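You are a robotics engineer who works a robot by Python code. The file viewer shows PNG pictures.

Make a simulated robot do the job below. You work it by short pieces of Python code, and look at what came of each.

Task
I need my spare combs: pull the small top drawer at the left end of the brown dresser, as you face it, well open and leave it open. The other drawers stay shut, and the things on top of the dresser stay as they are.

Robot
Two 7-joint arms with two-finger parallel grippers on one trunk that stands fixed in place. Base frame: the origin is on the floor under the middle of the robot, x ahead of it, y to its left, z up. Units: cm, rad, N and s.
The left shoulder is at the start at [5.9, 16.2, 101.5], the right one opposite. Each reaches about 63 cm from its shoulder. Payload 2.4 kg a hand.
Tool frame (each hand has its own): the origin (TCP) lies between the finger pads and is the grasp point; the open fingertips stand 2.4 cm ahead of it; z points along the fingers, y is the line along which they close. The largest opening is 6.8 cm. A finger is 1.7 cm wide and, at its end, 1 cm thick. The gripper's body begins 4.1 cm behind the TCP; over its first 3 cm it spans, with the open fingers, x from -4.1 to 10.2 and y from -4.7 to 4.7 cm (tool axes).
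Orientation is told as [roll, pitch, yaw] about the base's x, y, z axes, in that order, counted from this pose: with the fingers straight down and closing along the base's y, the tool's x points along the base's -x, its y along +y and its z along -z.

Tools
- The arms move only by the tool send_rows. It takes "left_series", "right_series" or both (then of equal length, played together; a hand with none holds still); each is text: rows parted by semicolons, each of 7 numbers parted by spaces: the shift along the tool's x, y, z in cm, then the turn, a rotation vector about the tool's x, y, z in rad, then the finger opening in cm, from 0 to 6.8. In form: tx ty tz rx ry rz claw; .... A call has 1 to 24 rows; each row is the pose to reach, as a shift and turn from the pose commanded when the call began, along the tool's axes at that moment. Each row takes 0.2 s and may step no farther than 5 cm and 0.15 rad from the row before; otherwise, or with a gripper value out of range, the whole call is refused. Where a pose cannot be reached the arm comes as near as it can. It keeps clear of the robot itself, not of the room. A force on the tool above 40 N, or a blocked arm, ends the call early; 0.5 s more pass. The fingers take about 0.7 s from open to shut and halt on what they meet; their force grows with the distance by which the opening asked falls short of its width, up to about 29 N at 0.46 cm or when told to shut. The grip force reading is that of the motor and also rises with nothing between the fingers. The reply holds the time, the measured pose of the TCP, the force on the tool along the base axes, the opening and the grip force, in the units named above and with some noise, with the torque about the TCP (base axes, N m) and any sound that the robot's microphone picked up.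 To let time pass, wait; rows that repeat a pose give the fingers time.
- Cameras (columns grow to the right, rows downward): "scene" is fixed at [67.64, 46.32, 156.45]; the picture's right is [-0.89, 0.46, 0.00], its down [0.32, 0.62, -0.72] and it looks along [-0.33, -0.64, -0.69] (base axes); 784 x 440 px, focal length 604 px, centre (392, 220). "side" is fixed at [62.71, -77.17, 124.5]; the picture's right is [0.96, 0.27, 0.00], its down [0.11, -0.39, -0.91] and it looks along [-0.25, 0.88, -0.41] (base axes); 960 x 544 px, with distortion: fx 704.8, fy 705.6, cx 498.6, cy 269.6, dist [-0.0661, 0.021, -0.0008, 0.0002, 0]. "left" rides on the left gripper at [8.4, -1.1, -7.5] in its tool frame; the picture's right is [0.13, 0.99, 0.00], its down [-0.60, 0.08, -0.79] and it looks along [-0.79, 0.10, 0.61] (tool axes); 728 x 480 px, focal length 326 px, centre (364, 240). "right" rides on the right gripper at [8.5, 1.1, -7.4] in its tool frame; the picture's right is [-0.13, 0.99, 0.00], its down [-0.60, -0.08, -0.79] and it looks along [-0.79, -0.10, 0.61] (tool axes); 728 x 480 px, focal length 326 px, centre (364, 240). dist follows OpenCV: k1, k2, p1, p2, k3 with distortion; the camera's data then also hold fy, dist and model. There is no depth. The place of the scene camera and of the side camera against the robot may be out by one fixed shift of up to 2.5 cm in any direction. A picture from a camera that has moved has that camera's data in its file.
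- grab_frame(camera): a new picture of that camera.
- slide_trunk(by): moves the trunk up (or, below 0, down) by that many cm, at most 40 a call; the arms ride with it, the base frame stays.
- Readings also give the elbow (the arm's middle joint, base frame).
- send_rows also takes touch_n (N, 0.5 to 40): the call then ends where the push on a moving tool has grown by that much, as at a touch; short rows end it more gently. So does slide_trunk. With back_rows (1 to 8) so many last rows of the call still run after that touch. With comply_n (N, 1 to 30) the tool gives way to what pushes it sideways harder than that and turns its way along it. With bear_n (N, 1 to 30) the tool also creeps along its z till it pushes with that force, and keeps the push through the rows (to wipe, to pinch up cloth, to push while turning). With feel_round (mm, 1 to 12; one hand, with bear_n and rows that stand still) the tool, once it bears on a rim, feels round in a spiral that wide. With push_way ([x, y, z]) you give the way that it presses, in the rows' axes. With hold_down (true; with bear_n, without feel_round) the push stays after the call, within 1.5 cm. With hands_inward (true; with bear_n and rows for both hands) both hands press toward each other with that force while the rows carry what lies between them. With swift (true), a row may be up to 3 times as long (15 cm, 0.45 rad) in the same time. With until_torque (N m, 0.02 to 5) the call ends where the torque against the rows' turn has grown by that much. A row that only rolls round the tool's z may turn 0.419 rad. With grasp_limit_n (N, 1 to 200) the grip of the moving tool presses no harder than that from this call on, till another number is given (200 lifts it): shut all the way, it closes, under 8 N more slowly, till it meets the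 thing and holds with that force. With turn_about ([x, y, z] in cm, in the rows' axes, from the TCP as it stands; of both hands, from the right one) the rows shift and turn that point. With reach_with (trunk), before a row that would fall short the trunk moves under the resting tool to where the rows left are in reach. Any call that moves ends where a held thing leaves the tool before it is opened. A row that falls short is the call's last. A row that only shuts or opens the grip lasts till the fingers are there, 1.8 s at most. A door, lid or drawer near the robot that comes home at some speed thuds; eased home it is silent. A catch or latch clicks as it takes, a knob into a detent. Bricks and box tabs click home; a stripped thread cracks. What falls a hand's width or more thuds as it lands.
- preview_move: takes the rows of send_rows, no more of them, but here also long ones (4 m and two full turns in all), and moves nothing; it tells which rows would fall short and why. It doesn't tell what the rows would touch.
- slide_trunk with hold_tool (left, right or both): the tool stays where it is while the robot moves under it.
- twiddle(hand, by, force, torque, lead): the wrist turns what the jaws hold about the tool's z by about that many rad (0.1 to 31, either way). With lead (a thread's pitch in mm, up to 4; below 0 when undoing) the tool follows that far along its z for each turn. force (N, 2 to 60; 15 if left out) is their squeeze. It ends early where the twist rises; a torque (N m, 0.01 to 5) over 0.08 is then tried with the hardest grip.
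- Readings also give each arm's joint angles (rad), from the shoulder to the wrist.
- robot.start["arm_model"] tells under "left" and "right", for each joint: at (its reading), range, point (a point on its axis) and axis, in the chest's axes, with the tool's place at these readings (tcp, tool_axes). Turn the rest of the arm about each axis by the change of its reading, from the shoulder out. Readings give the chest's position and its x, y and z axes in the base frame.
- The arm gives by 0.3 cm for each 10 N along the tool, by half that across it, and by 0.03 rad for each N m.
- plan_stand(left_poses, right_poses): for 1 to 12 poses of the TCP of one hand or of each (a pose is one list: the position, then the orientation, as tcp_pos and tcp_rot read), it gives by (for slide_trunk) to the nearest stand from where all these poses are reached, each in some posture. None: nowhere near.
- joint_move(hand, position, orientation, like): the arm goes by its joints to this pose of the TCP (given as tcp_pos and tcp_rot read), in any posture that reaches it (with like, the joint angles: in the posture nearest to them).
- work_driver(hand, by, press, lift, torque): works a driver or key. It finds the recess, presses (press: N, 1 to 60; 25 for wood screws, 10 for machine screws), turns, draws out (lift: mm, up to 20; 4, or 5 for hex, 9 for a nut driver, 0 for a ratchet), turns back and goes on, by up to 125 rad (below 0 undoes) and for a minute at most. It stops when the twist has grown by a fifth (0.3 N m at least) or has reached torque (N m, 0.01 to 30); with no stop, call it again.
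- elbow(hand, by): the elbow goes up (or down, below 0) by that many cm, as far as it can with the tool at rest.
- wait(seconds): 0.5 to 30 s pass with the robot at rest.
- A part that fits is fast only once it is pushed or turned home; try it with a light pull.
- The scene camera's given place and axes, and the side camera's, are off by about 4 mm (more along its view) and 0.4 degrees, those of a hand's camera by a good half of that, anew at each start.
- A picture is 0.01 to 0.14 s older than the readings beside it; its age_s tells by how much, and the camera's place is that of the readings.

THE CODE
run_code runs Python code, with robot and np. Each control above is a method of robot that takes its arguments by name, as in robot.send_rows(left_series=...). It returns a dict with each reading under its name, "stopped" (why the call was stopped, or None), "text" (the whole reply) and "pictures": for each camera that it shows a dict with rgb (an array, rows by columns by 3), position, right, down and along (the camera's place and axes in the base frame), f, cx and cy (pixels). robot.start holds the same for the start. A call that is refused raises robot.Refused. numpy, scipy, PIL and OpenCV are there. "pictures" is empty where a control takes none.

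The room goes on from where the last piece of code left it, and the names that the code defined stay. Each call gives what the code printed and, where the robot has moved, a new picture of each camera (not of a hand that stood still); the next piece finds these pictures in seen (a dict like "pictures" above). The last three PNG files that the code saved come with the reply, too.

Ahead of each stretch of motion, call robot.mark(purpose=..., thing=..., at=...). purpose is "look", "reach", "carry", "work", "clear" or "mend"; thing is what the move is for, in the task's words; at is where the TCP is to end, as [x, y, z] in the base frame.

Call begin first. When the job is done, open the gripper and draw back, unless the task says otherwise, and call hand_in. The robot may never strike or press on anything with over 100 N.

Request:
begin()

```text
The code runs in /workdir/runs/start0.
time_s: 0.0
left_tcp_pos: [32.46, 26.31, 103.07]
left_tcp_rot: [-0.001, 0.0, -0.001]
left_ft_force: [0.3, -0.3, -0.4]
left_wrist_torque: [0.03, 0.03, 0.02]
left_grip_width: 6.8
left_grip_force: 0.0
left_joint angles: [-0.028, 2.253, 0.473, 1.763, 2.269, -1.627, 0.447]
left_elbow: [11.16, 34.22, 116.86]
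right_tcp_pos: [34.03, -31.84, 106.99]
right_tcp_rot: [-0.001, 0.001, 0.0]
right_ft_force: [-0.1, -0.6, 0.6]
right_wrist_torque: [-0.01, 0.0, 0.0]
right_grip_width: 6.8
right_grip_force: 0.0
right_joint angles: [2.786, 1.028, -2.14, 1.393, 2.002, -2.016, 0.311]
right_elbow: [14.3, -35.67, 113.38]
trunk travel left (down, up): [-23.1, 61.8]
chest position: [4.57, 0.01, 101.79]
chest axes: [[0.9863, -0.0001, -0.1649], [0.0002, 1.0, 0.0003], [0.1649, -0.0004, 0.9863]]
at 0 s; pictures: scene, right, left, side
```

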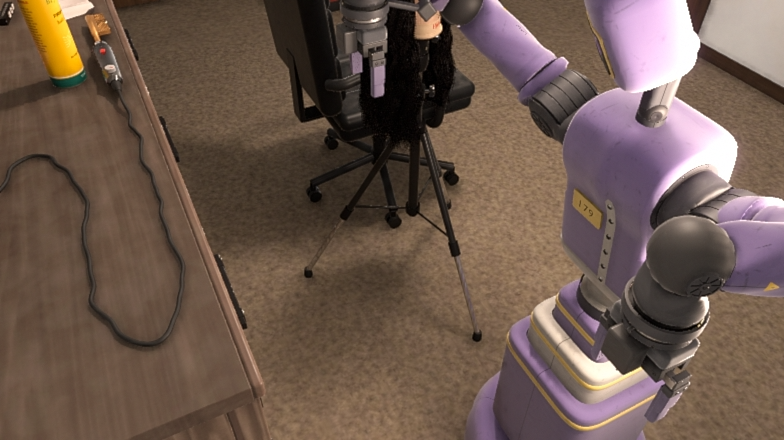

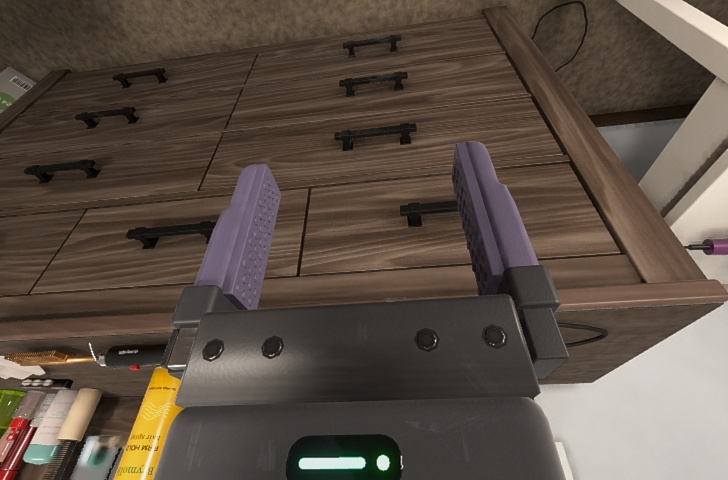

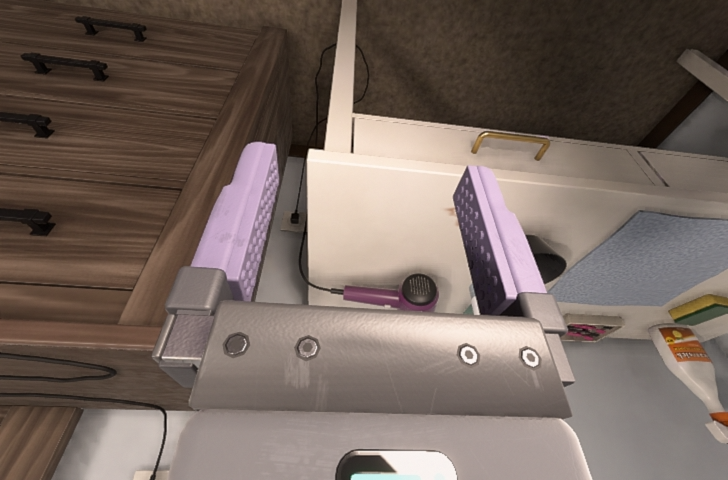

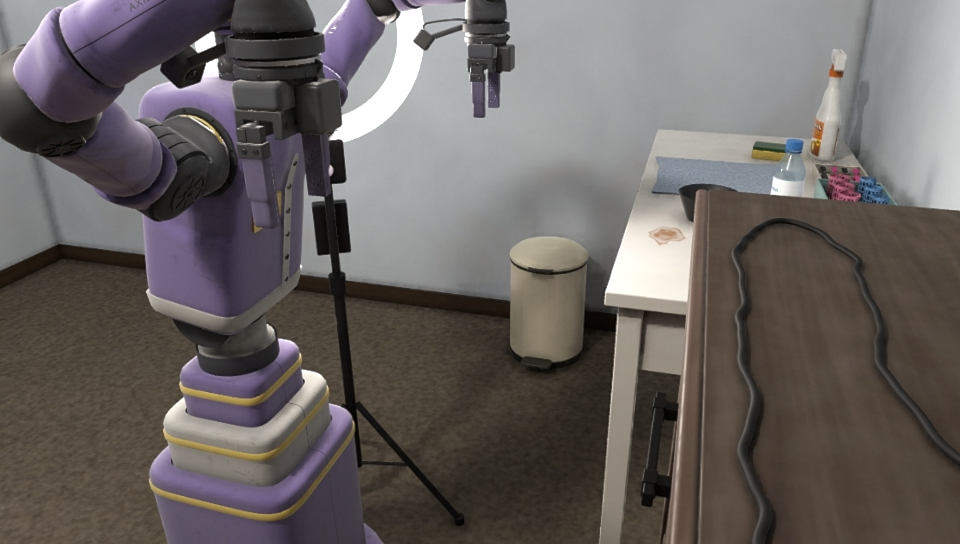

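```python
from PIL import Image
S=robot.start
print(S.keys())
P=S['pictures']
for k,p in P.items():
    print(k,{a:(np.round(b,4).tolist() if not isinstance(b,str) else b) for a,b in p.items() if a!='rgb'})
print(S['arm_model'])
def crop(p,box,name,s=5):
    im=Image.fromarray(np.asarray(p['rgb']).astype(np.uint8)).crop(box)
    im=im.resize((im.width*s,im.height*s),Image.BICUBIC)
    a=np.asarray(im).astype(float)/255
    Image.fromarray((a**0.65*255).astype(np.uint8)).save(name)
crop(P['scene'],(180,230,300,350),'a.png',7)
crop(P['side'],(610,380,730,520),'b.png',7)
crop(P['left'],(0,170,160,300),'c.png',6)
```

```text
dict_keys(['stopped', 'text', 'time_s', 'left_tcp_pos', 'left_tcp_rot', 'left_ft_force', 'left_wrist_torque', 'left_grip_width', 'left_grip_force', 'left_joint angles', 'left_elbow', 'right_tcp_pos', 'right_tcp_rot', 'right_ft_force', 'right_wrist_torque', 'right_grip_width', 'right_grip_force', 'right_joint angles', 'right_elbow', 'trunk travel left (down, up)', 'chest position', 'chest axes', 'pictures', 'arm_model'])
scene {'position': [67.64, 46.32, 156.45], 'right': [-0.8892, 0.4575, 0.0], 'down': [0.3167, 0.6155, -0.7217], 'along': [-0.3302, -0.6418, -0.6922], 'f': 604.4, 'cx': 392.0, 'cy': 220.0, 'age_s': 0.103}
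right {'position': [25.58, -30.9, 114.44], 'right': [0.1305, 0.9915, -0.0006], 'down': [0.6051, -0.0792, 0.7922], 'along': [0.7853, -0.1037, -0.6103], 'f': 325.9, 'cx': 364.0, 'cy': 240.0, 'age_s': 0.125}
left {'position': [23.84, 25.11, 110.55], 'right': [-0.1307, 0.9915, 0.0019], 'down': [0.6042, 0.0782, 0.7929], 'along': [0.786, 0.1048, -0.6093], 'f': 325.9, 'cx': 364.0, 'cy': 240.0, 'age_s': 0.122}
side {'position': [62.71, -77.17, 124.5], 'right': [0.9626, 0.2708, 0.0], 'down': [0.11, -0.3909, -0.9138], 'along': [-0.2475, 0.8797, -0.4061], 'f': 704.8, 'cx': 498.6, 'cy': 269.6, 'fy': 705.6, 'dist': [-0.0661, 0.021, -0.0008, 0.0002, 0.0], 'model': 'radial', 'age_s': 0.12}
{'left': {'at': [-0.02723, 2.25357, 0.47351, 1.76313, 2.26893, -1.62647, 0.44593], 'range': [[-1.15192, 2.96706], [-0.40143, 2.56563], [-2.56563, 2.56563], [0.03491, 2.51327], [-2.86234, 2.86234], [-2.00713, 2.00713], [-3.00197, 3.00197]], 'point': [[1.55, 10.14, -0.02], [1.55, 16.26, -0.03], [1.65, 21.83, 4.5], [4.24, 34.07, 15.93], [10.94, 32.87, 19.18], [24.13, 26.41, 22.28], [25.05, 26.41, 16.86]], 'axis': [[-0.0001, -1.0, 0.0003], [0.9997, -0.0001, -0.0228], [-0.0145, -0.776, -0.6305], [0.4402, 0.5612, -0.7009], [-0.8785, 0.4307, -0.2068], [-0.4253, -0.9022, -0.0724], [-0.1685, 0.0003, 0.9857]], 'slides': [False, False, False, False, False, False, False], 'tcp': [26.93, 26.4, 5.92], 'tool_axes': [[-0.9857, 0.0001, -0.1685], [0.0001, 1.0, -0.0003], [0.1685, -0.0003, -0.9857]]}, 'right': {'at': [2.78537, 1.02817, -2.14012, 1.3933, 2.00119, -2.01655, 0.31067], 'range': [[-1.15192, 2.96706], [-0.40143, 2.56563], [-2.56563, 2.56563], [0.03491, 2.51327], [-2.86234, 2.86234], [-2.00713, 2.00713], [-3.00197, 3.00197]], 'point': [[1.54, -10.08, -0.02], [1.54, -16.19, -0.02], [2.82, -22.33, 3.46], [7.78,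 -35.53, 12.87], [13.35, -35.98, 17.92], [24.98, -31.83, 26.46], [25.9, -31.84, 21.04]], 'axis': [[-0.0001, -1.0, 0.0003], [0.9388, -0.0002, -0.3445], [0.1778, -0.8562, 0.485], [-0.6316, 0.2786, 0.7235], [0.7741, 0.277, 0.5692], [0.3015, -0.952, 0.0531], [0.1684, -0.0017, -0.9857]], 'slides': [False, False, False, False, False, False, False], 'tcp': [27.77, -31.85, 10.1], 'tool_axes': [[-0.9857, -0.0005, -0.1684], [-0.0002, 1.0, -0.0017], [0.1684, -0.0017, -0.9857]]}}
at 0 s; pictures: a.png, b.png, c.png
```

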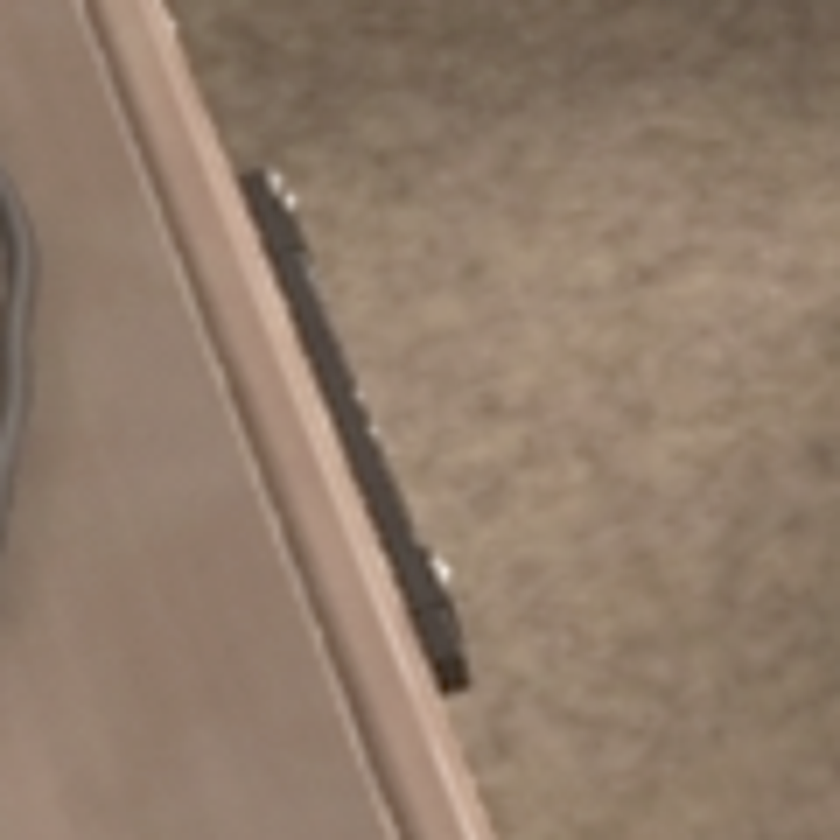

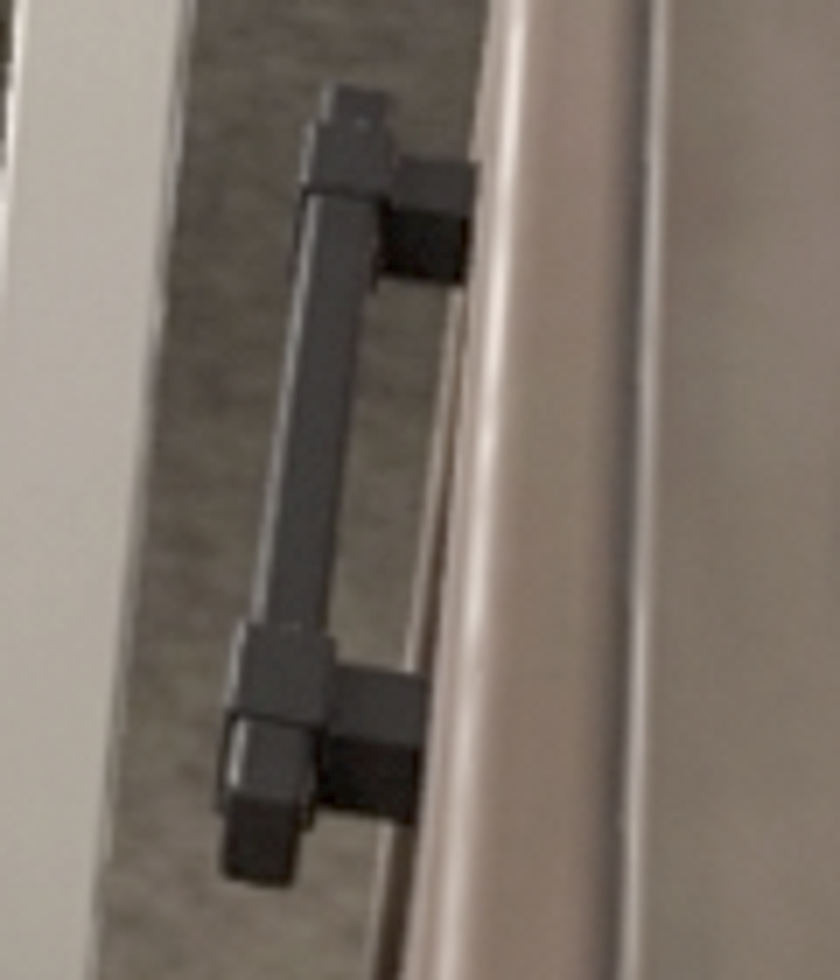

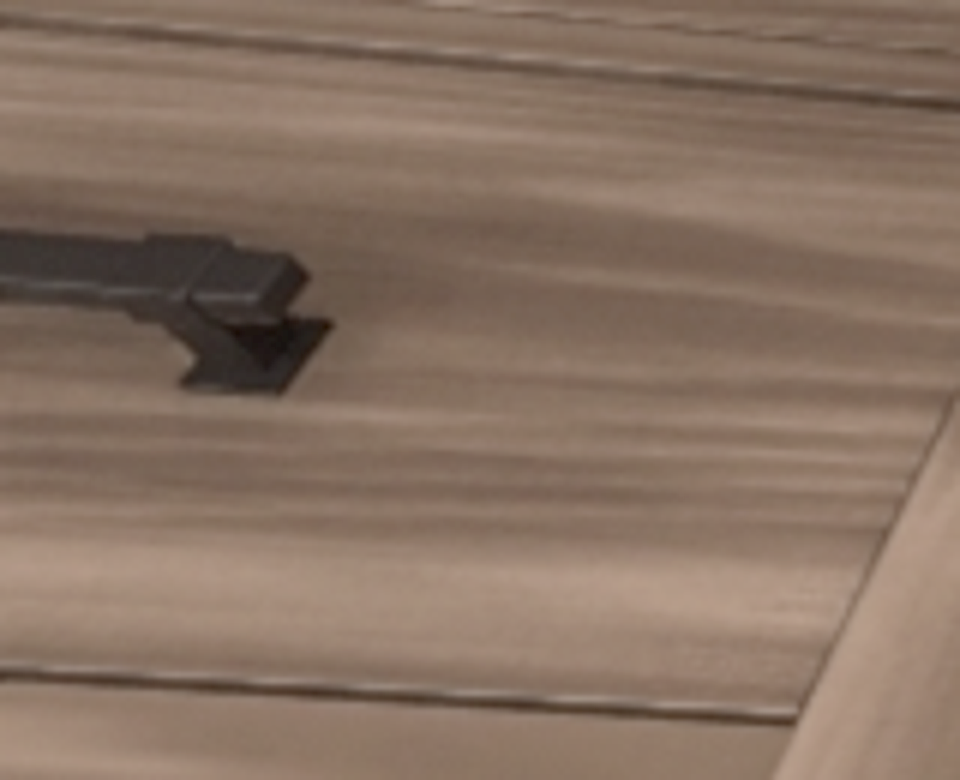

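```python
crop(P['right'],(380,170,500,250),'a.png',8)
crop(P['right'],(300,0,728,320),'b.png',3)
crop(P['left'],(0,0,320,360),'c.png',3)
```

```text
at 0 s; pictures: a.png, b.png, c.png
```

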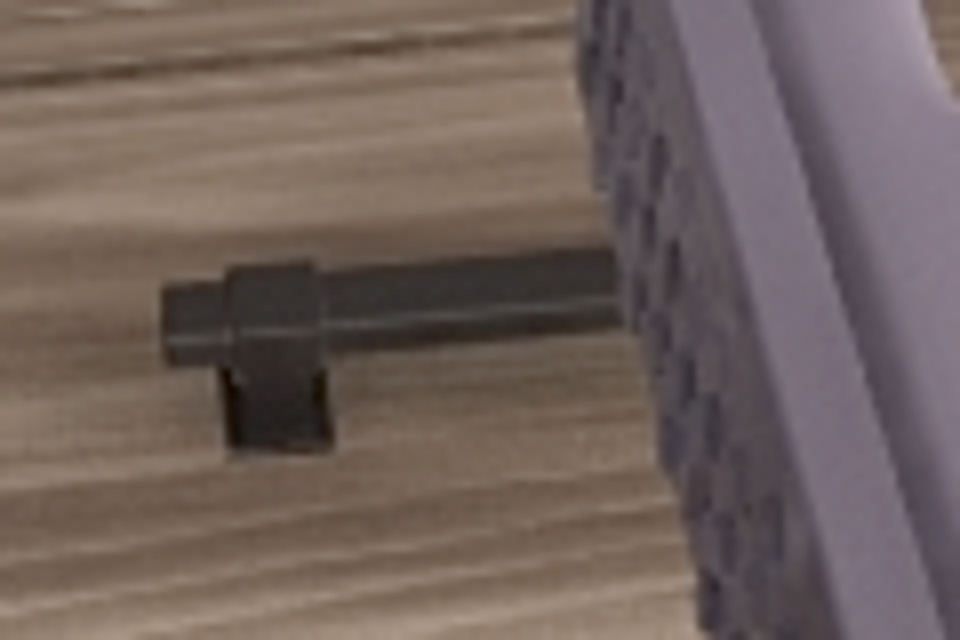

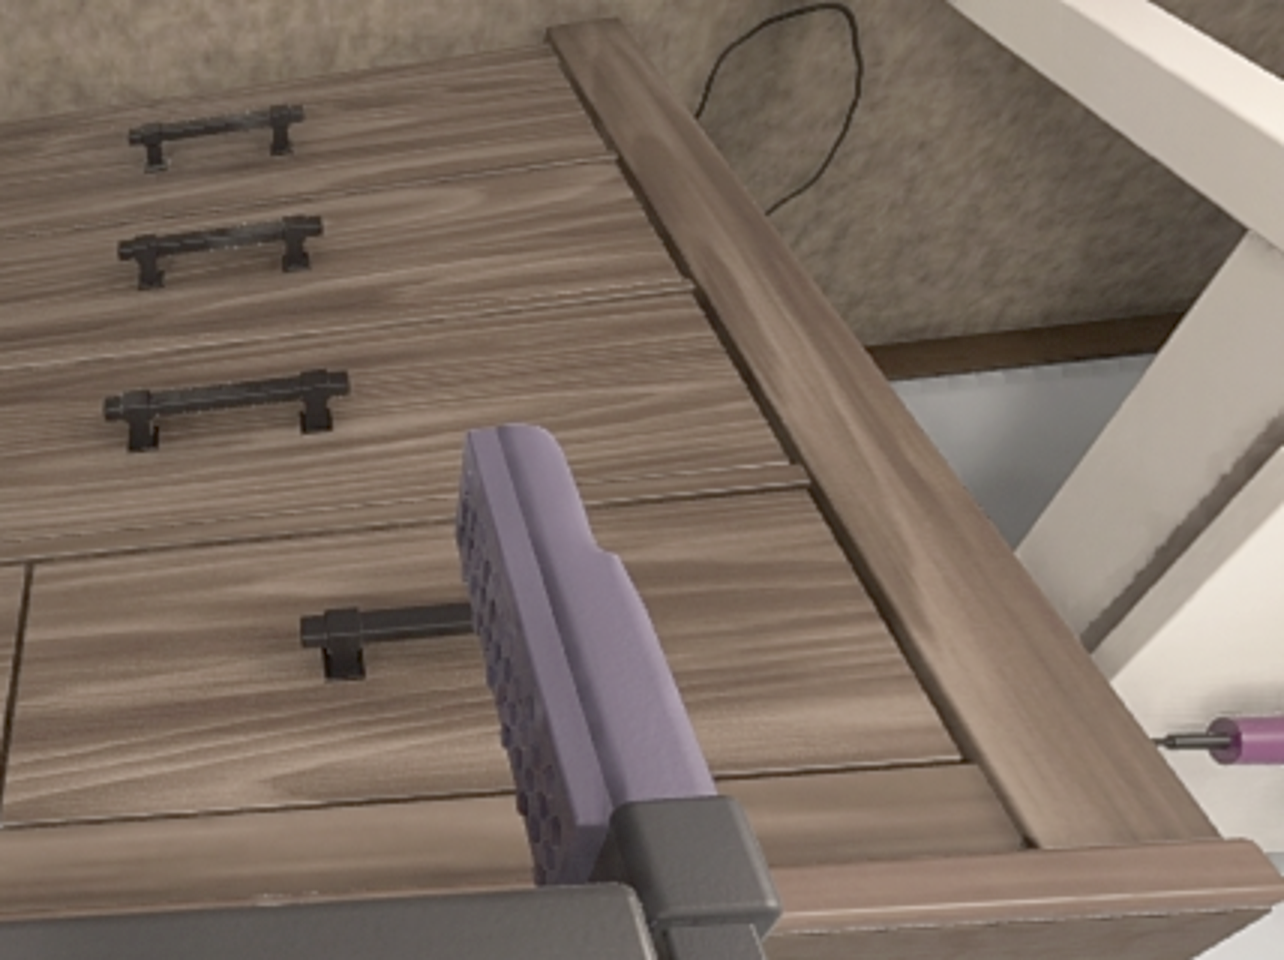

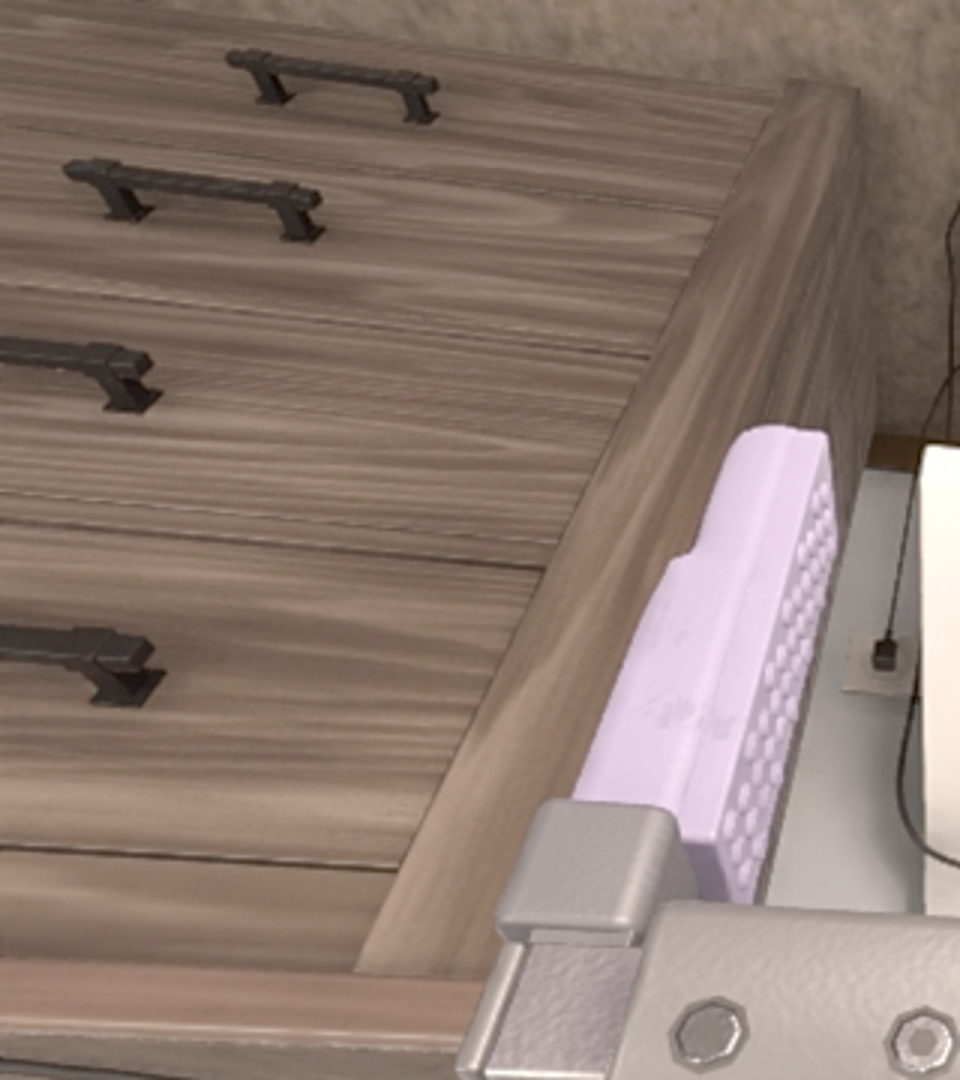

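```python
import cv2
def ray(p,u,v):
    if 'dist' in p and p['dist'] is not None:
        K=np.array([[p['f'],0,p['cx']],[0,p.get('fy',p['f']),p['cy']],[0,0,1.]])
        x,y=cv2.undistortPoints(np.array([[[u,v]]],float),K,np.array(p['dist']))[0,0]
    else:
        x=(u-p['cx'])/p['f'];y=(v-p['cy'])/p['f']
    d=np.array(p['along'])+x*np.array(p['right'])+y*np.array(p['down'])
    return np.array(p['position'],float),d/np.linalg.norm(d)
def tri(*rs):
    A=np.zeros((3,3));b=np.zeros(3)
    for o,d in rs:
        M=np.eye(3)-np.outer(d,d);A+=M;b+=M@o
    X=np.linalg.solve(A,b)
    return X.round(2),[round(float(np.linalg.norm(np.cross(X-o,d))),2) for o,d in rs]
def proj(p,X):
    d=np.array(X,float)-np.array(p['position']);z=d@p['along']
    x=d@p['right']/z;y=d@p['down']/z
    if 'dist' in p:
        k=p['dist'];r=x*x+y*y;s=1+k[0]*r+k[1]*r*r;x*=s;y*=s
    return np.array([p['cx']+p['f']*x,p['cy']+p.get('fy',p['f'])*y])
R_=lambda u,v:ray(P['right'],300+u/3,v/3)
L_=lambda u,v:ray(P['left'],u/3,v/3)
for n,a,b in [('tl',(968,760),(398,868)),('bl',(808,487),(543,568)),('h2L',(348,380),(148,361)),('h3R',(119,250),(66,170)),('h3L',(322,226),(318,197)),('h4R',(130,136),(228,59)),('h4L',(302,114),(436,84)),('foot',(548,28),(792,80))]:
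    print(n,tri(R_(*a),L_(*b)))
Sc=lambda u,v:ray(P['scene'],180+u/7,230+v/7)
Sd=lambda u,v:ray(P['side'],610+u/7,380+v/7)
print('hL fixed',tri(Sc(452,665),Sd(358,90)))
print('hR fixed',tri(Sc(258,172),Sd(264,797)))
hl=ray(P['left'],270/6,170+308/6); hr=ray(P['right'],380+164/8,170+350/8)
print('hL',tri(Sc(452,665),Sd(358,90),hl))
print('hR',tri(Sc(258,172),Sd(264,797),hr))
for x in (51,52,53,54,55,56,57,58):
    print(x,[(o+d*(x-o[0])/d[0]).round(2) for o,d in (hl,hr)])
```

```text
tl (array([66.29, -0.65, 88.88]), [0.18, 0.18])
bl (array([66.2 , -0.65, 69.75]), [0.14, 0.14])
h2L (array([ 63.47, -25.69,  58.44]), [0.19, 0.19])
h3R (array([ 63.2 , -41.61,  38.4 ]), [0.39, 0.39])
h3L (array([ 63.53, -25.7 ,  37.64]), [0.17, 0.17])
h4R (array([ 63.22, -41.54,  17.68]), [0.49, 0.49])
h4L (array([ 63.61, -25.82,  16.64]), [0.28, 0.28])
foot (array([66.13,  0.22, -1.59]), [0.45, 0.45])
hL fixed (array([ 62.35, -12.24,  82.39]), [0.01, 0.01])
hR fixed (array([ 62.23, -28.3 ,  82.41]), [0.08, 0.08])
hL (array([ 62.21, -12.43,  82.25]), [0.15, 0.26, 0.35])
hR (array([ 62.1 , -29.31,  82.14]), [0.53, 0.88, 0.99])
51 [array([51.  , -1.77, 90.27]), array([ 51.  , -30.44,  91.63])]
52 [array([52.  , -2.76, 89.52]), array([ 52.  , -30.42,  90.73])]
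53 [array([53.  , -3.75, 88.78]), array([ 53.  , -30.4 ,  89.83])]
54 [array([54.  , -4.74, 88.03]), array([ 54.  , -30.38,  88.93])]
55 [array([55.  , -5.73, 87.28]), array([ 55.  , -30.36,  88.04])]
56 [array([56.  , -6.72, 86.54]), array([ 56.  , -30.34,  87.14])]
57 [array([57.  , -7.71, 85.79]), array([ 57.  , -30.33,  86.24])]
58 [array([58.  , -8.69, 85.04]), array([ 58.  , -30.31,  85.34])]
at 0 s; pictures: none, as the robot has not moved
```

```python
from scipy.spatial.transform import Rotation as Rot
def onz(r,z): o,d=r; return (o+d*(z-o[2])/d[2]).round(1)
def onx(r,x): o,d=r; return (o+d*(x-o[0])/d[0]).round(1)
for uv in [(308,274),(477,337),(447,206),(393,222),(314,195)]: print(uv,onz(ray(P['scene'],*uv),0))
print('top corner',tri(ray(P['scene'],262,392),ray(P['side'],697,191)))
print('top rear',onz(ray(P['right'],592,382),96),onz(ray(P['left'],100,407),96), onx(ray(P['right'],724,303),65))
R0=np.diag([-1.,1,-1])
def rpy(Rm): return Rot.from_matrix(Rm@R0.T).as_euler('xyz')
def Rof(e): return Rot.from_euler('xyz',e).as_matrix()@R0
def mk(side,tilt=0,yaw=0):
    z=np.array([np.cos(tilt)*np.cos(yaw),np.cos(tilt)*np.sin(yaw),-np.sin(tilt)])
    x=side*np.array([-np.sin(yaw),np.cos(yaw),0]); return np.c_[x,np.cross(z,x),z]
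for side in (1,-1):
  for tilt in (0,0.15):
    for yaw in (0,0.25):
        e=rpy(mk(side,tilt,yaw))
        for xs in ([62.7],[54,62.7,50,40],[54,62.7,50,40,33]):
            r=robot.plan_stand(right_poses=[[x,-22,80.5,*map(float,e)] for x in xs])
            print(side,tilt,yaw,e.round(2),xs,r['text'][:200])
```

```text
(308, 274) [ 30.8 -88.2   0. ]
(477, 337) [ -6.4 -39.9   0. ]
(447, 206) [-29.3 -96.    0. ]
(393, 222) [ -6.8 -97.6   0. ]
(314, 195) [  13.7 -125.2    0. ]
top corner (array([64.14,  9.6 , 98.13]), [0.33, 0.33])
top rear [104.8   7.7  96. ] [109.3 -21.7  96. ] [65.   5.9 97.2]
1 0 0 [ 1.57  0.   -1.57] [62.7] by: -20.0
1 0 0 [ 1.57  0.   -1.57] [54, 62.7, 50, 40] by: -10.0
1 0 0 [ 1.57  0.   -1.57] [54, 62.7, 50, 40, 33] by: None
1 0 0.25 [ 1.57  0.   -1.32] [62.7] by: -20.0
1 0 0.25 [ 1.57  0.   -1.32] [54, 62.7, 50, 40] by: -10.0
1 0 0.25 [ 1.57  0.   -1.32] [54, 62.7, 50, 40, 33] by: None
1 0.15 0 [ 1.42  0.   -1.57] [62.7] by: -20.0
1 0.15 0 [ 1.42  0.   -1.57] [54, 62.7, 50, 40] by: None
1 0.15 0 [ 1.42  0.   -1.57] [54, 62.7, 50, 40, 33] by: None
1 0.15 0.25 [ 1.42  0.   -1.32] [62.7] by: -20.0
1 0.15 0.25 [ 1.42  0.   -1.32] [54, 62.7, 50, 40] by: -10.0
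1 0.15 0.25 [ 1.42  0.   -1.32] [54, 62.7, 50, 40, 33] by: None
-1 0 0 [-1.57  0.    1.57] [62.7] by: -20.0
-1 0 0 [-1.57  0.    1.57] [54, 62.7, 50, 40] by: -10.0
-1 0 0 [-1.57  0.    1.57] [54, 62.7, 50, 40, 33] by: None
-1 0 0.25 [-1.57  0.    1.82] [62.7] by: -20.0
-1 0 0.25 [-1.57  0.    1.82] [54, 62.7, 50, 40] by: -10.0
-1 0 0.25 [-1.57  0.    1.82] [54, 62.7, 50, 40, 33] by: None
-1 0.15 0 [-1.42  0.    1.57] [62.7] by: -20.0
-1 0.15 0 [-1.42  0.    1.57] [54, 62.7, 50, 40] by: None
-1 0.15 0 [-1.42  0.    1.57] [54, 62.7, 50, 40, 33] by: None
-1 0.15 0.25 [-1.42  0.    1.82] [62.7] by: -20.0
-1 0.15 0.25 [-1.42  0.    1.82] [54, 62.7, 50, 40] by: -10.0
-1 0.15 0.25 [-1.42  0.    1.82] [54, 62.7, 50, 40, 33] by: None
at 0 s; pictures: scene, side
```

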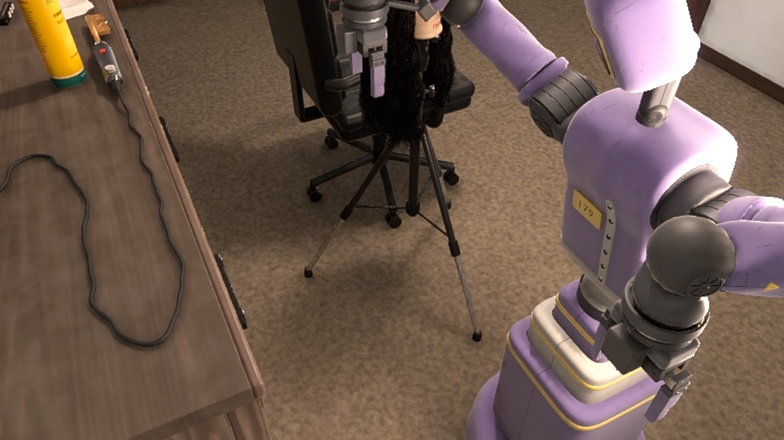

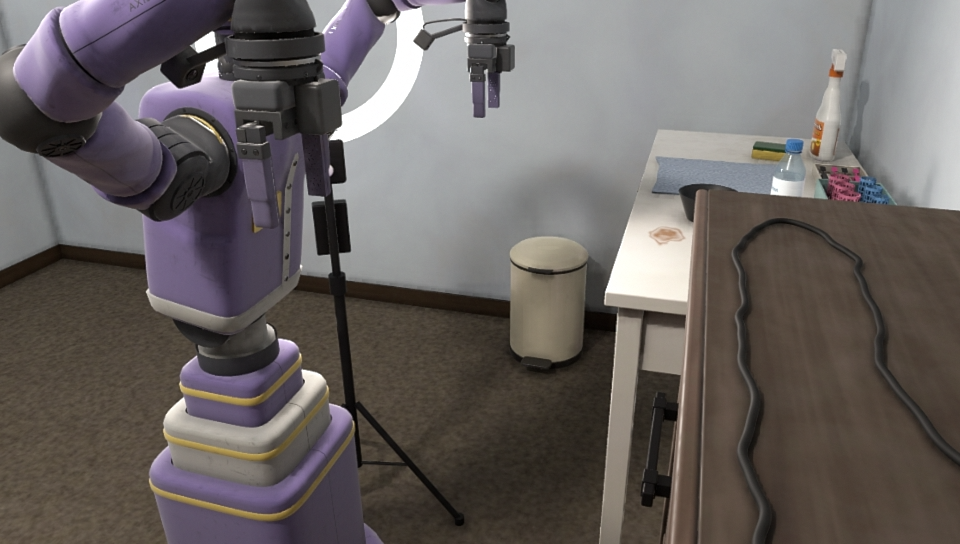

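```python
for side in (1,-1):
  for yaw in (-0.3,0,0.25,0.5):
        e=rpy(mk(side,0,yaw))
        out=[]
        for xs in ([64],[62],[38],[36],[34],[32],[62.5,38],[62.5,36],[62.5,34]):
            r=robot.plan_stand(right_poses=[[x,-22,80.7,*map(float,e)] for x in xs])
            out.append((xs,r['by']))
        print(side,yaw,out)
M=S['arm_model']['right']
C0=np.array(S['chest position']);CA=np.array(S['chest axes']).T
def fk(q,C=C0,CA=CA):
    T=np.eye(4);pts=[]
    for i in range(7):
        a=np.array(M['axis'][i]);p=np.array(M['point'][i])
        pts.append(T[:3,:3]@p+T[:3,3])
        Rm=Rot.from_rotvec(a/np.linalg.norm(a)*(q[i]-M['at'][i])).as_matrix()
        Ti=np.eye(4);Ti[:3,:3]=Rm;Ti[:3,3]=p-Rm@p;T=T@Ti
    t=T[:3,:3]@np.array(M['tcp'])+T[:3,3]
    return C+CA@t,CA@T[:3,:3]@np.array(M['tool_axes']).T,[C+CA@p for p in pts]
print(fk(S['right_joint angles']))
```

```text
1 -0.3 [([64], -20.0), ([62], -20.0), ([38], 0.0), ([36], 0.0), ([34], 0.0), ([32], 0.0), ([62.5, 38], None), ([62.5, 36], None), ([62.5, 34], None)]
1 0 [([64], -20.0), ([62], -20.0), ([38], 0.0), ([36], 0.0), ([34], 0.0), ([32], 0.0), ([62.5, 38], None), ([62.5, 36], None), ([62.5, 34], None)]
1 0.25 [([64], -20.0), ([62], -20.0), ([38], 0.0), ([36], 0.0), ([34], 0.0), ([32], 0.0), ([62.5, 38], -10.0), ([62.5, 36], None), ([62.5, 34], None)]
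1 0.5 [([64], -20.0), ([62], -20.0), ([38], 0.0), ([36], 0.0), ([34], 0.0), ([32], 0.0), ([62.5, 38], -10.0), ([62.5, 36], -10.0), ([62.5, 34], -10.0)]
-1 -0.3 [([64], -20.0), ([62], -20.0), ([38], 0.0), ([36], 0.0), ([34], 0.0), ([32], 0.0), ([62.5, 38], None), ([62.5, 36], None), ([62.5, 34], None)]
-1 0 [([64], -20.0), ([62], -20.0), ([38], 0.0), ([36], 0.0), ([34], 0.0), ([32], 0.0), ([62.5, 38], None), ([62.5, 36], None), ([62.5, 34], None)]
-1 0.25 [([64], -20.0), ([62], -20.0), ([38], 0.0), ([36], 0.0), ([34], 0.0), ([32], 0.0), ([62.5, 38], -10.0), ([62.5, 36], None), ([62.5, 34], None)]
-1 0.5 [([64], -20.0), ([62], -20.0), ([38], 0.0), ([36], 0.0), ([34], 0.0), ([32], 0.0), ([62.5, 38], -10.0), ([62.5, 36], -10.0), ([62.5, 34], -10.0)]
(array([ 33.62306672, -31.83182502, 107.1869883 ]), array([[-9.99960605e-01, -1.92088531e-04,  4.66663033e-03],
       [-2.45791734e-04,  1.00000146e+00, -4.24963264e-04],
       [-4.66742873e-03, -4.46072191e-04, -9.99961849e-01]]), [array([  6.083588, -10.070146, 101.513304]), array([  6.0823672 , -16.180146  , 101.51147119]), array([  7.91594254, -22.32103563, 104.73294521]), array([ 14.3526798 , -35.52341538, 113.19843121]), array([ 20.67565924, -35.97680961, 117.2657655 ]), array([ 33.55053543, -31.83298547, 123.78286949]), array([ 33.57030686, -31.83597624, 118.28542585])])
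at 0 s; pictures: scene, side
```

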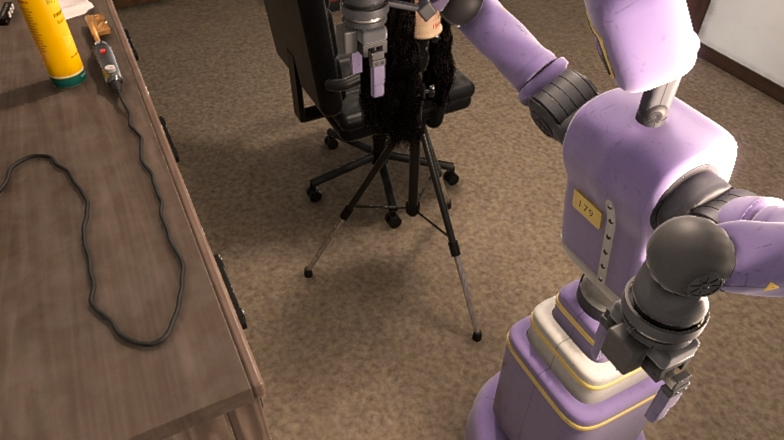

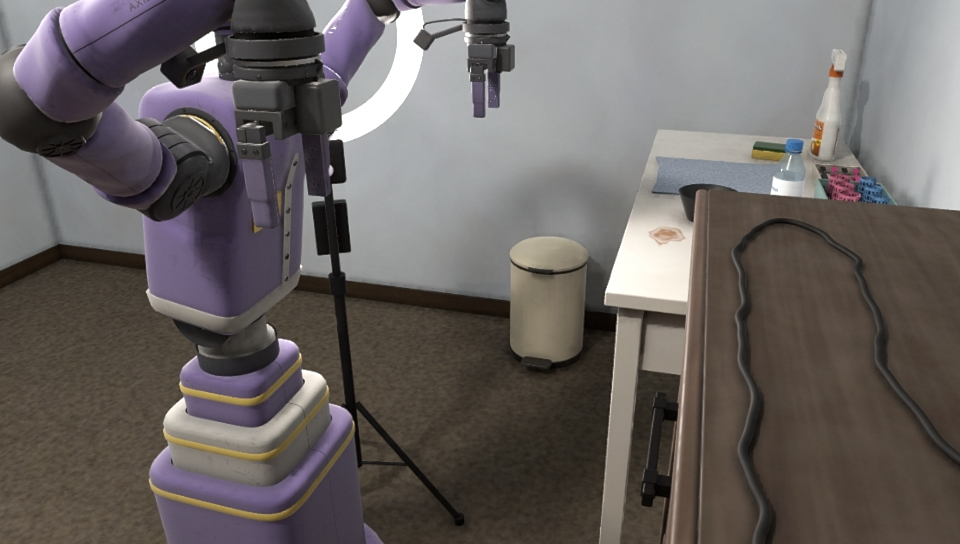

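```python
from scipy.spatial.transform import Slerp
def rows(p0,Ra,poses):
    out=[]
    for p,Rm,g in poses:
        t=Ra.T@(np.array(p)-p0);r=Rot.from_matrix(Ra.T@Rm).as_rotvec()
        out.append(' '.join('%.4f'%v for v in [*t,*r,g]))
    return '; '.join(out)
p0=np.array(S['right_tcp_pos']);Ra=Rof(S['right_tcp_rot'])
q=np.array(S['right_joint angles'])
for q4 in (0.035,.2,.4,.6,.8,1,2.3,2.4,2.513):
    q[3]=q4;_,_,pts=fk(q);print(q4,np.linalg.norm(pts[5]-pts[1]).round(2))
for side in (1,-1):
  for yaw in (0,0.25):
    Rg=mk(side,0,yaw)
    ps=[([x,-22,80.7],Rg,4) for x in (53,58,61,62.5,55,48,42,38,35,32,29)]
    r=robot.preview_move(right_series=rows(p0,Ra,ps))
    print(side,yaw,Rot.from_matrix(Ra.T@Rg).magnitude(),r['text'])
```

```text
0.035 46.08
0.2 46.29
0.4 46.13
0.6 45.5
0.8 44.42
1 42.89
2.3 23.64
2.4 21.63
2.513 19.3
1 0 2.0955501875752396 every row is in reach
1 0.25 1.957790126759591 every row is in reach
-1 0 2.0943951023931953 every row is in reach
-1 0.25 2.244404465456066 every row is in reach
at 0 s; pictures: scene, side
```

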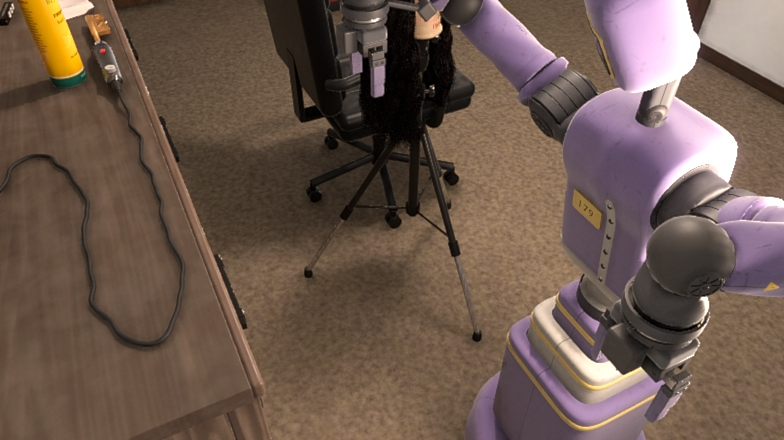

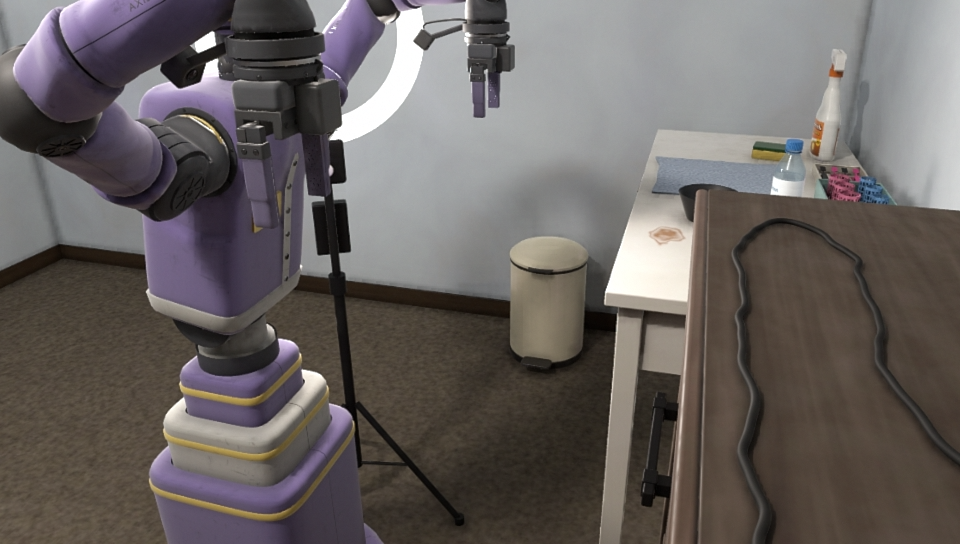

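```python
Rg=mk(1,0,0)
print(robot.preview_move(right_series=rows(p0,Ra,[([54,-21.7,80.8],Rg,4.5),([63.3,-21.7,80],Rg,4.5)]))['text'])
def ease(n,a=0.25):
    t=(np.arange(n)+.5)/n;v=np.minimum(1,np.minimum(t,1-t)/a);return np.cumsum(v)/v.sum()
p1=np.array([55,-21.7,80.8]);pc=np.array([43,-22.5,82.])
sl=Slerp([0,1],Rot.from_matrix([Ra,Rg]))
ps=[((1-s)**2*p0+2*s*(1-s)*pc+s*s*p1,sl(min(s,1)).as_matrix(),6.8-2.3*s) for s in ease(20)]
ser=rows(p0,Ra,ps)
pv=robot.preview_move(right_series=ser)['text'];print(pv)
if 'every row' in pv:
    robot.mark(purpose='reach',thing='handle of the small top left drawer',at=p1.tolist())
    r=robot.send_rows(right_series=ser);print(r['text'])
```

```text
every row is in reach
every row is in reach
time_s: 5.2
left_tcp_pos: [32.29, 26.41, 103.03]
left_tcp_rot: [-0.001, 0.002, -0.001]
left_ft_force: [0.1, 0.4, 0.0]
left_wrist_torque: [0.01, 0.01, 0.01]
left_grip_width: 6.8
left_grip_force: 0.0
left_joint angles: [-0.03, 2.248, 0.485, 1.765, 2.265, -1.635, 0.452]
left_elbow: [11.18, 34.39, 116.78]
right_tcp_pos: [54.75, -21.74, 80.82]
right_tcp_rot: [1.568, 0.0, -1.573]
right_ft_force: [0.2, 0.8, -1.0]
right_wrist_torque: [-0.02, 0.01, 0.0]
right_grip_width: 4.59
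right_grip_force: 0.1
right_joint angles: [0.536, 0.489, -0.403, 1.428, -0.843, -0.284, 2.983]
right_elbow: [16.2, -26.7, 82.4]
right joints allow a turn about the tool's z of: [2.967, -6.283]
trunk travel left (down, up): [-23.1, 61.8]
chest position: [4.47, -0.03, 101.77]
chest axes: [[0.9862, 0.0, -0.1656], [0.0, 1.0, -0.0004], [0.1656, 0.0004, 0.9862]]
at 5 s; pictures: scene, right, side
```

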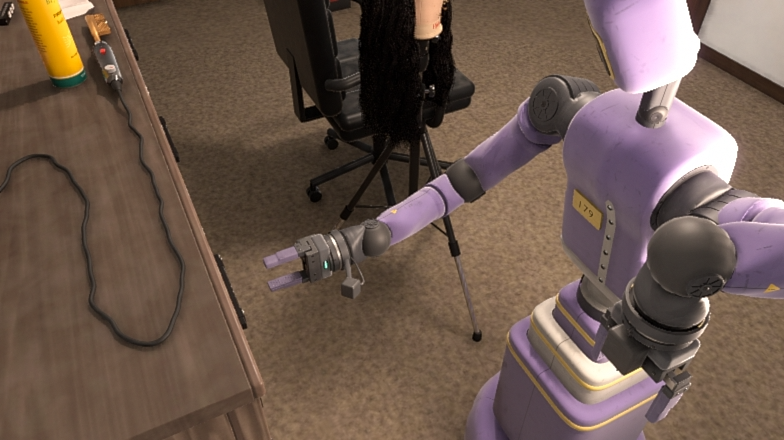

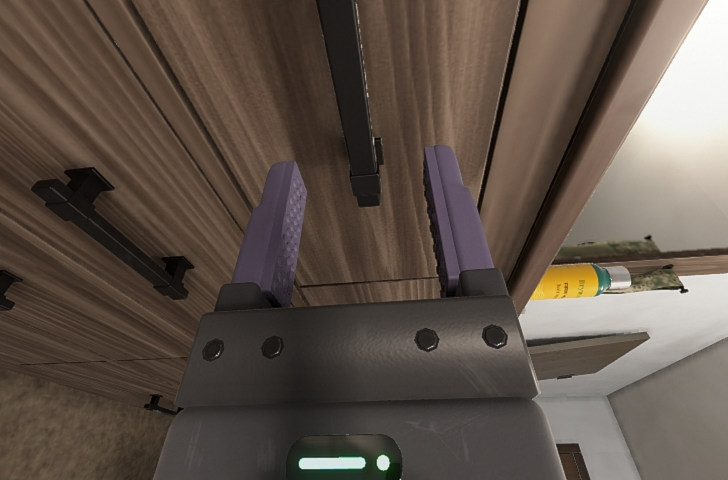

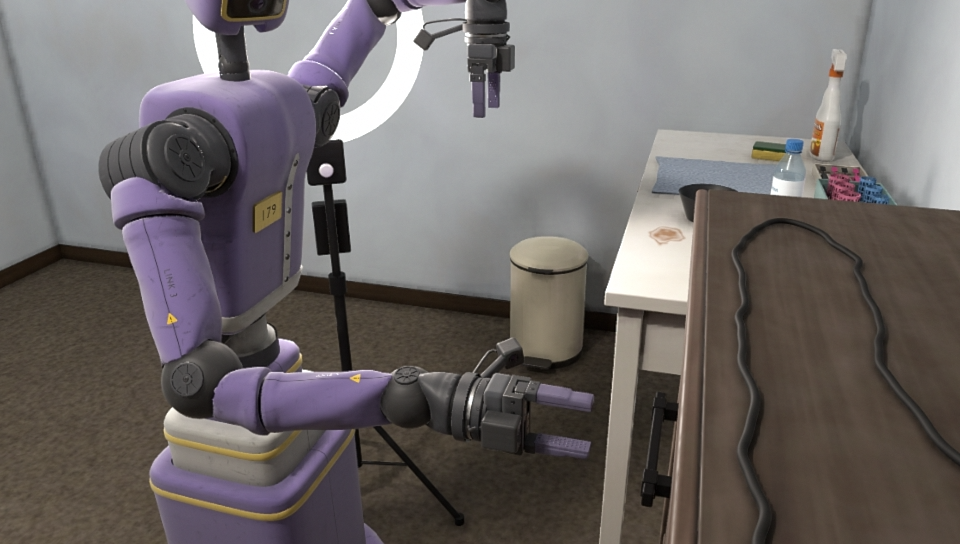

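```python
Q=dict(seen)
print({a:np.round(b,4).tolist() for a,b in Q['right'].items() if a!='rgb'})
crop(Q['right'],(290,0,430,220),'a.png',5)
crop(Q['side'],(500,360,700,520),'b.png',5)
crop(Q['scene'],(200,230,340,340),'c.png',7)
pc_=p1.copy()
print(robot.preview_move(right_series=rows(pc_,Rg,[([x,-21.7,80.8],Rg,4) for x in (58,61,62.5,58,54,50,46,42,38,35,32,29)]))['text'])
```

```text
{'position': [47.3, -13.28, 82.03], 'right': [0.0021, -0.1282, 0.9917], 'down': [-0.7935, -0.6038, -0.0764], 'along': [0.6085, -0.7868, -0.103], 'f': 325.9, 'cx': 364.0, 'cy': 240.0, 'age_s': 0.122}
every row is in reach
at 5 s; pictures: scene, side, a.png, b.png, c.png
```

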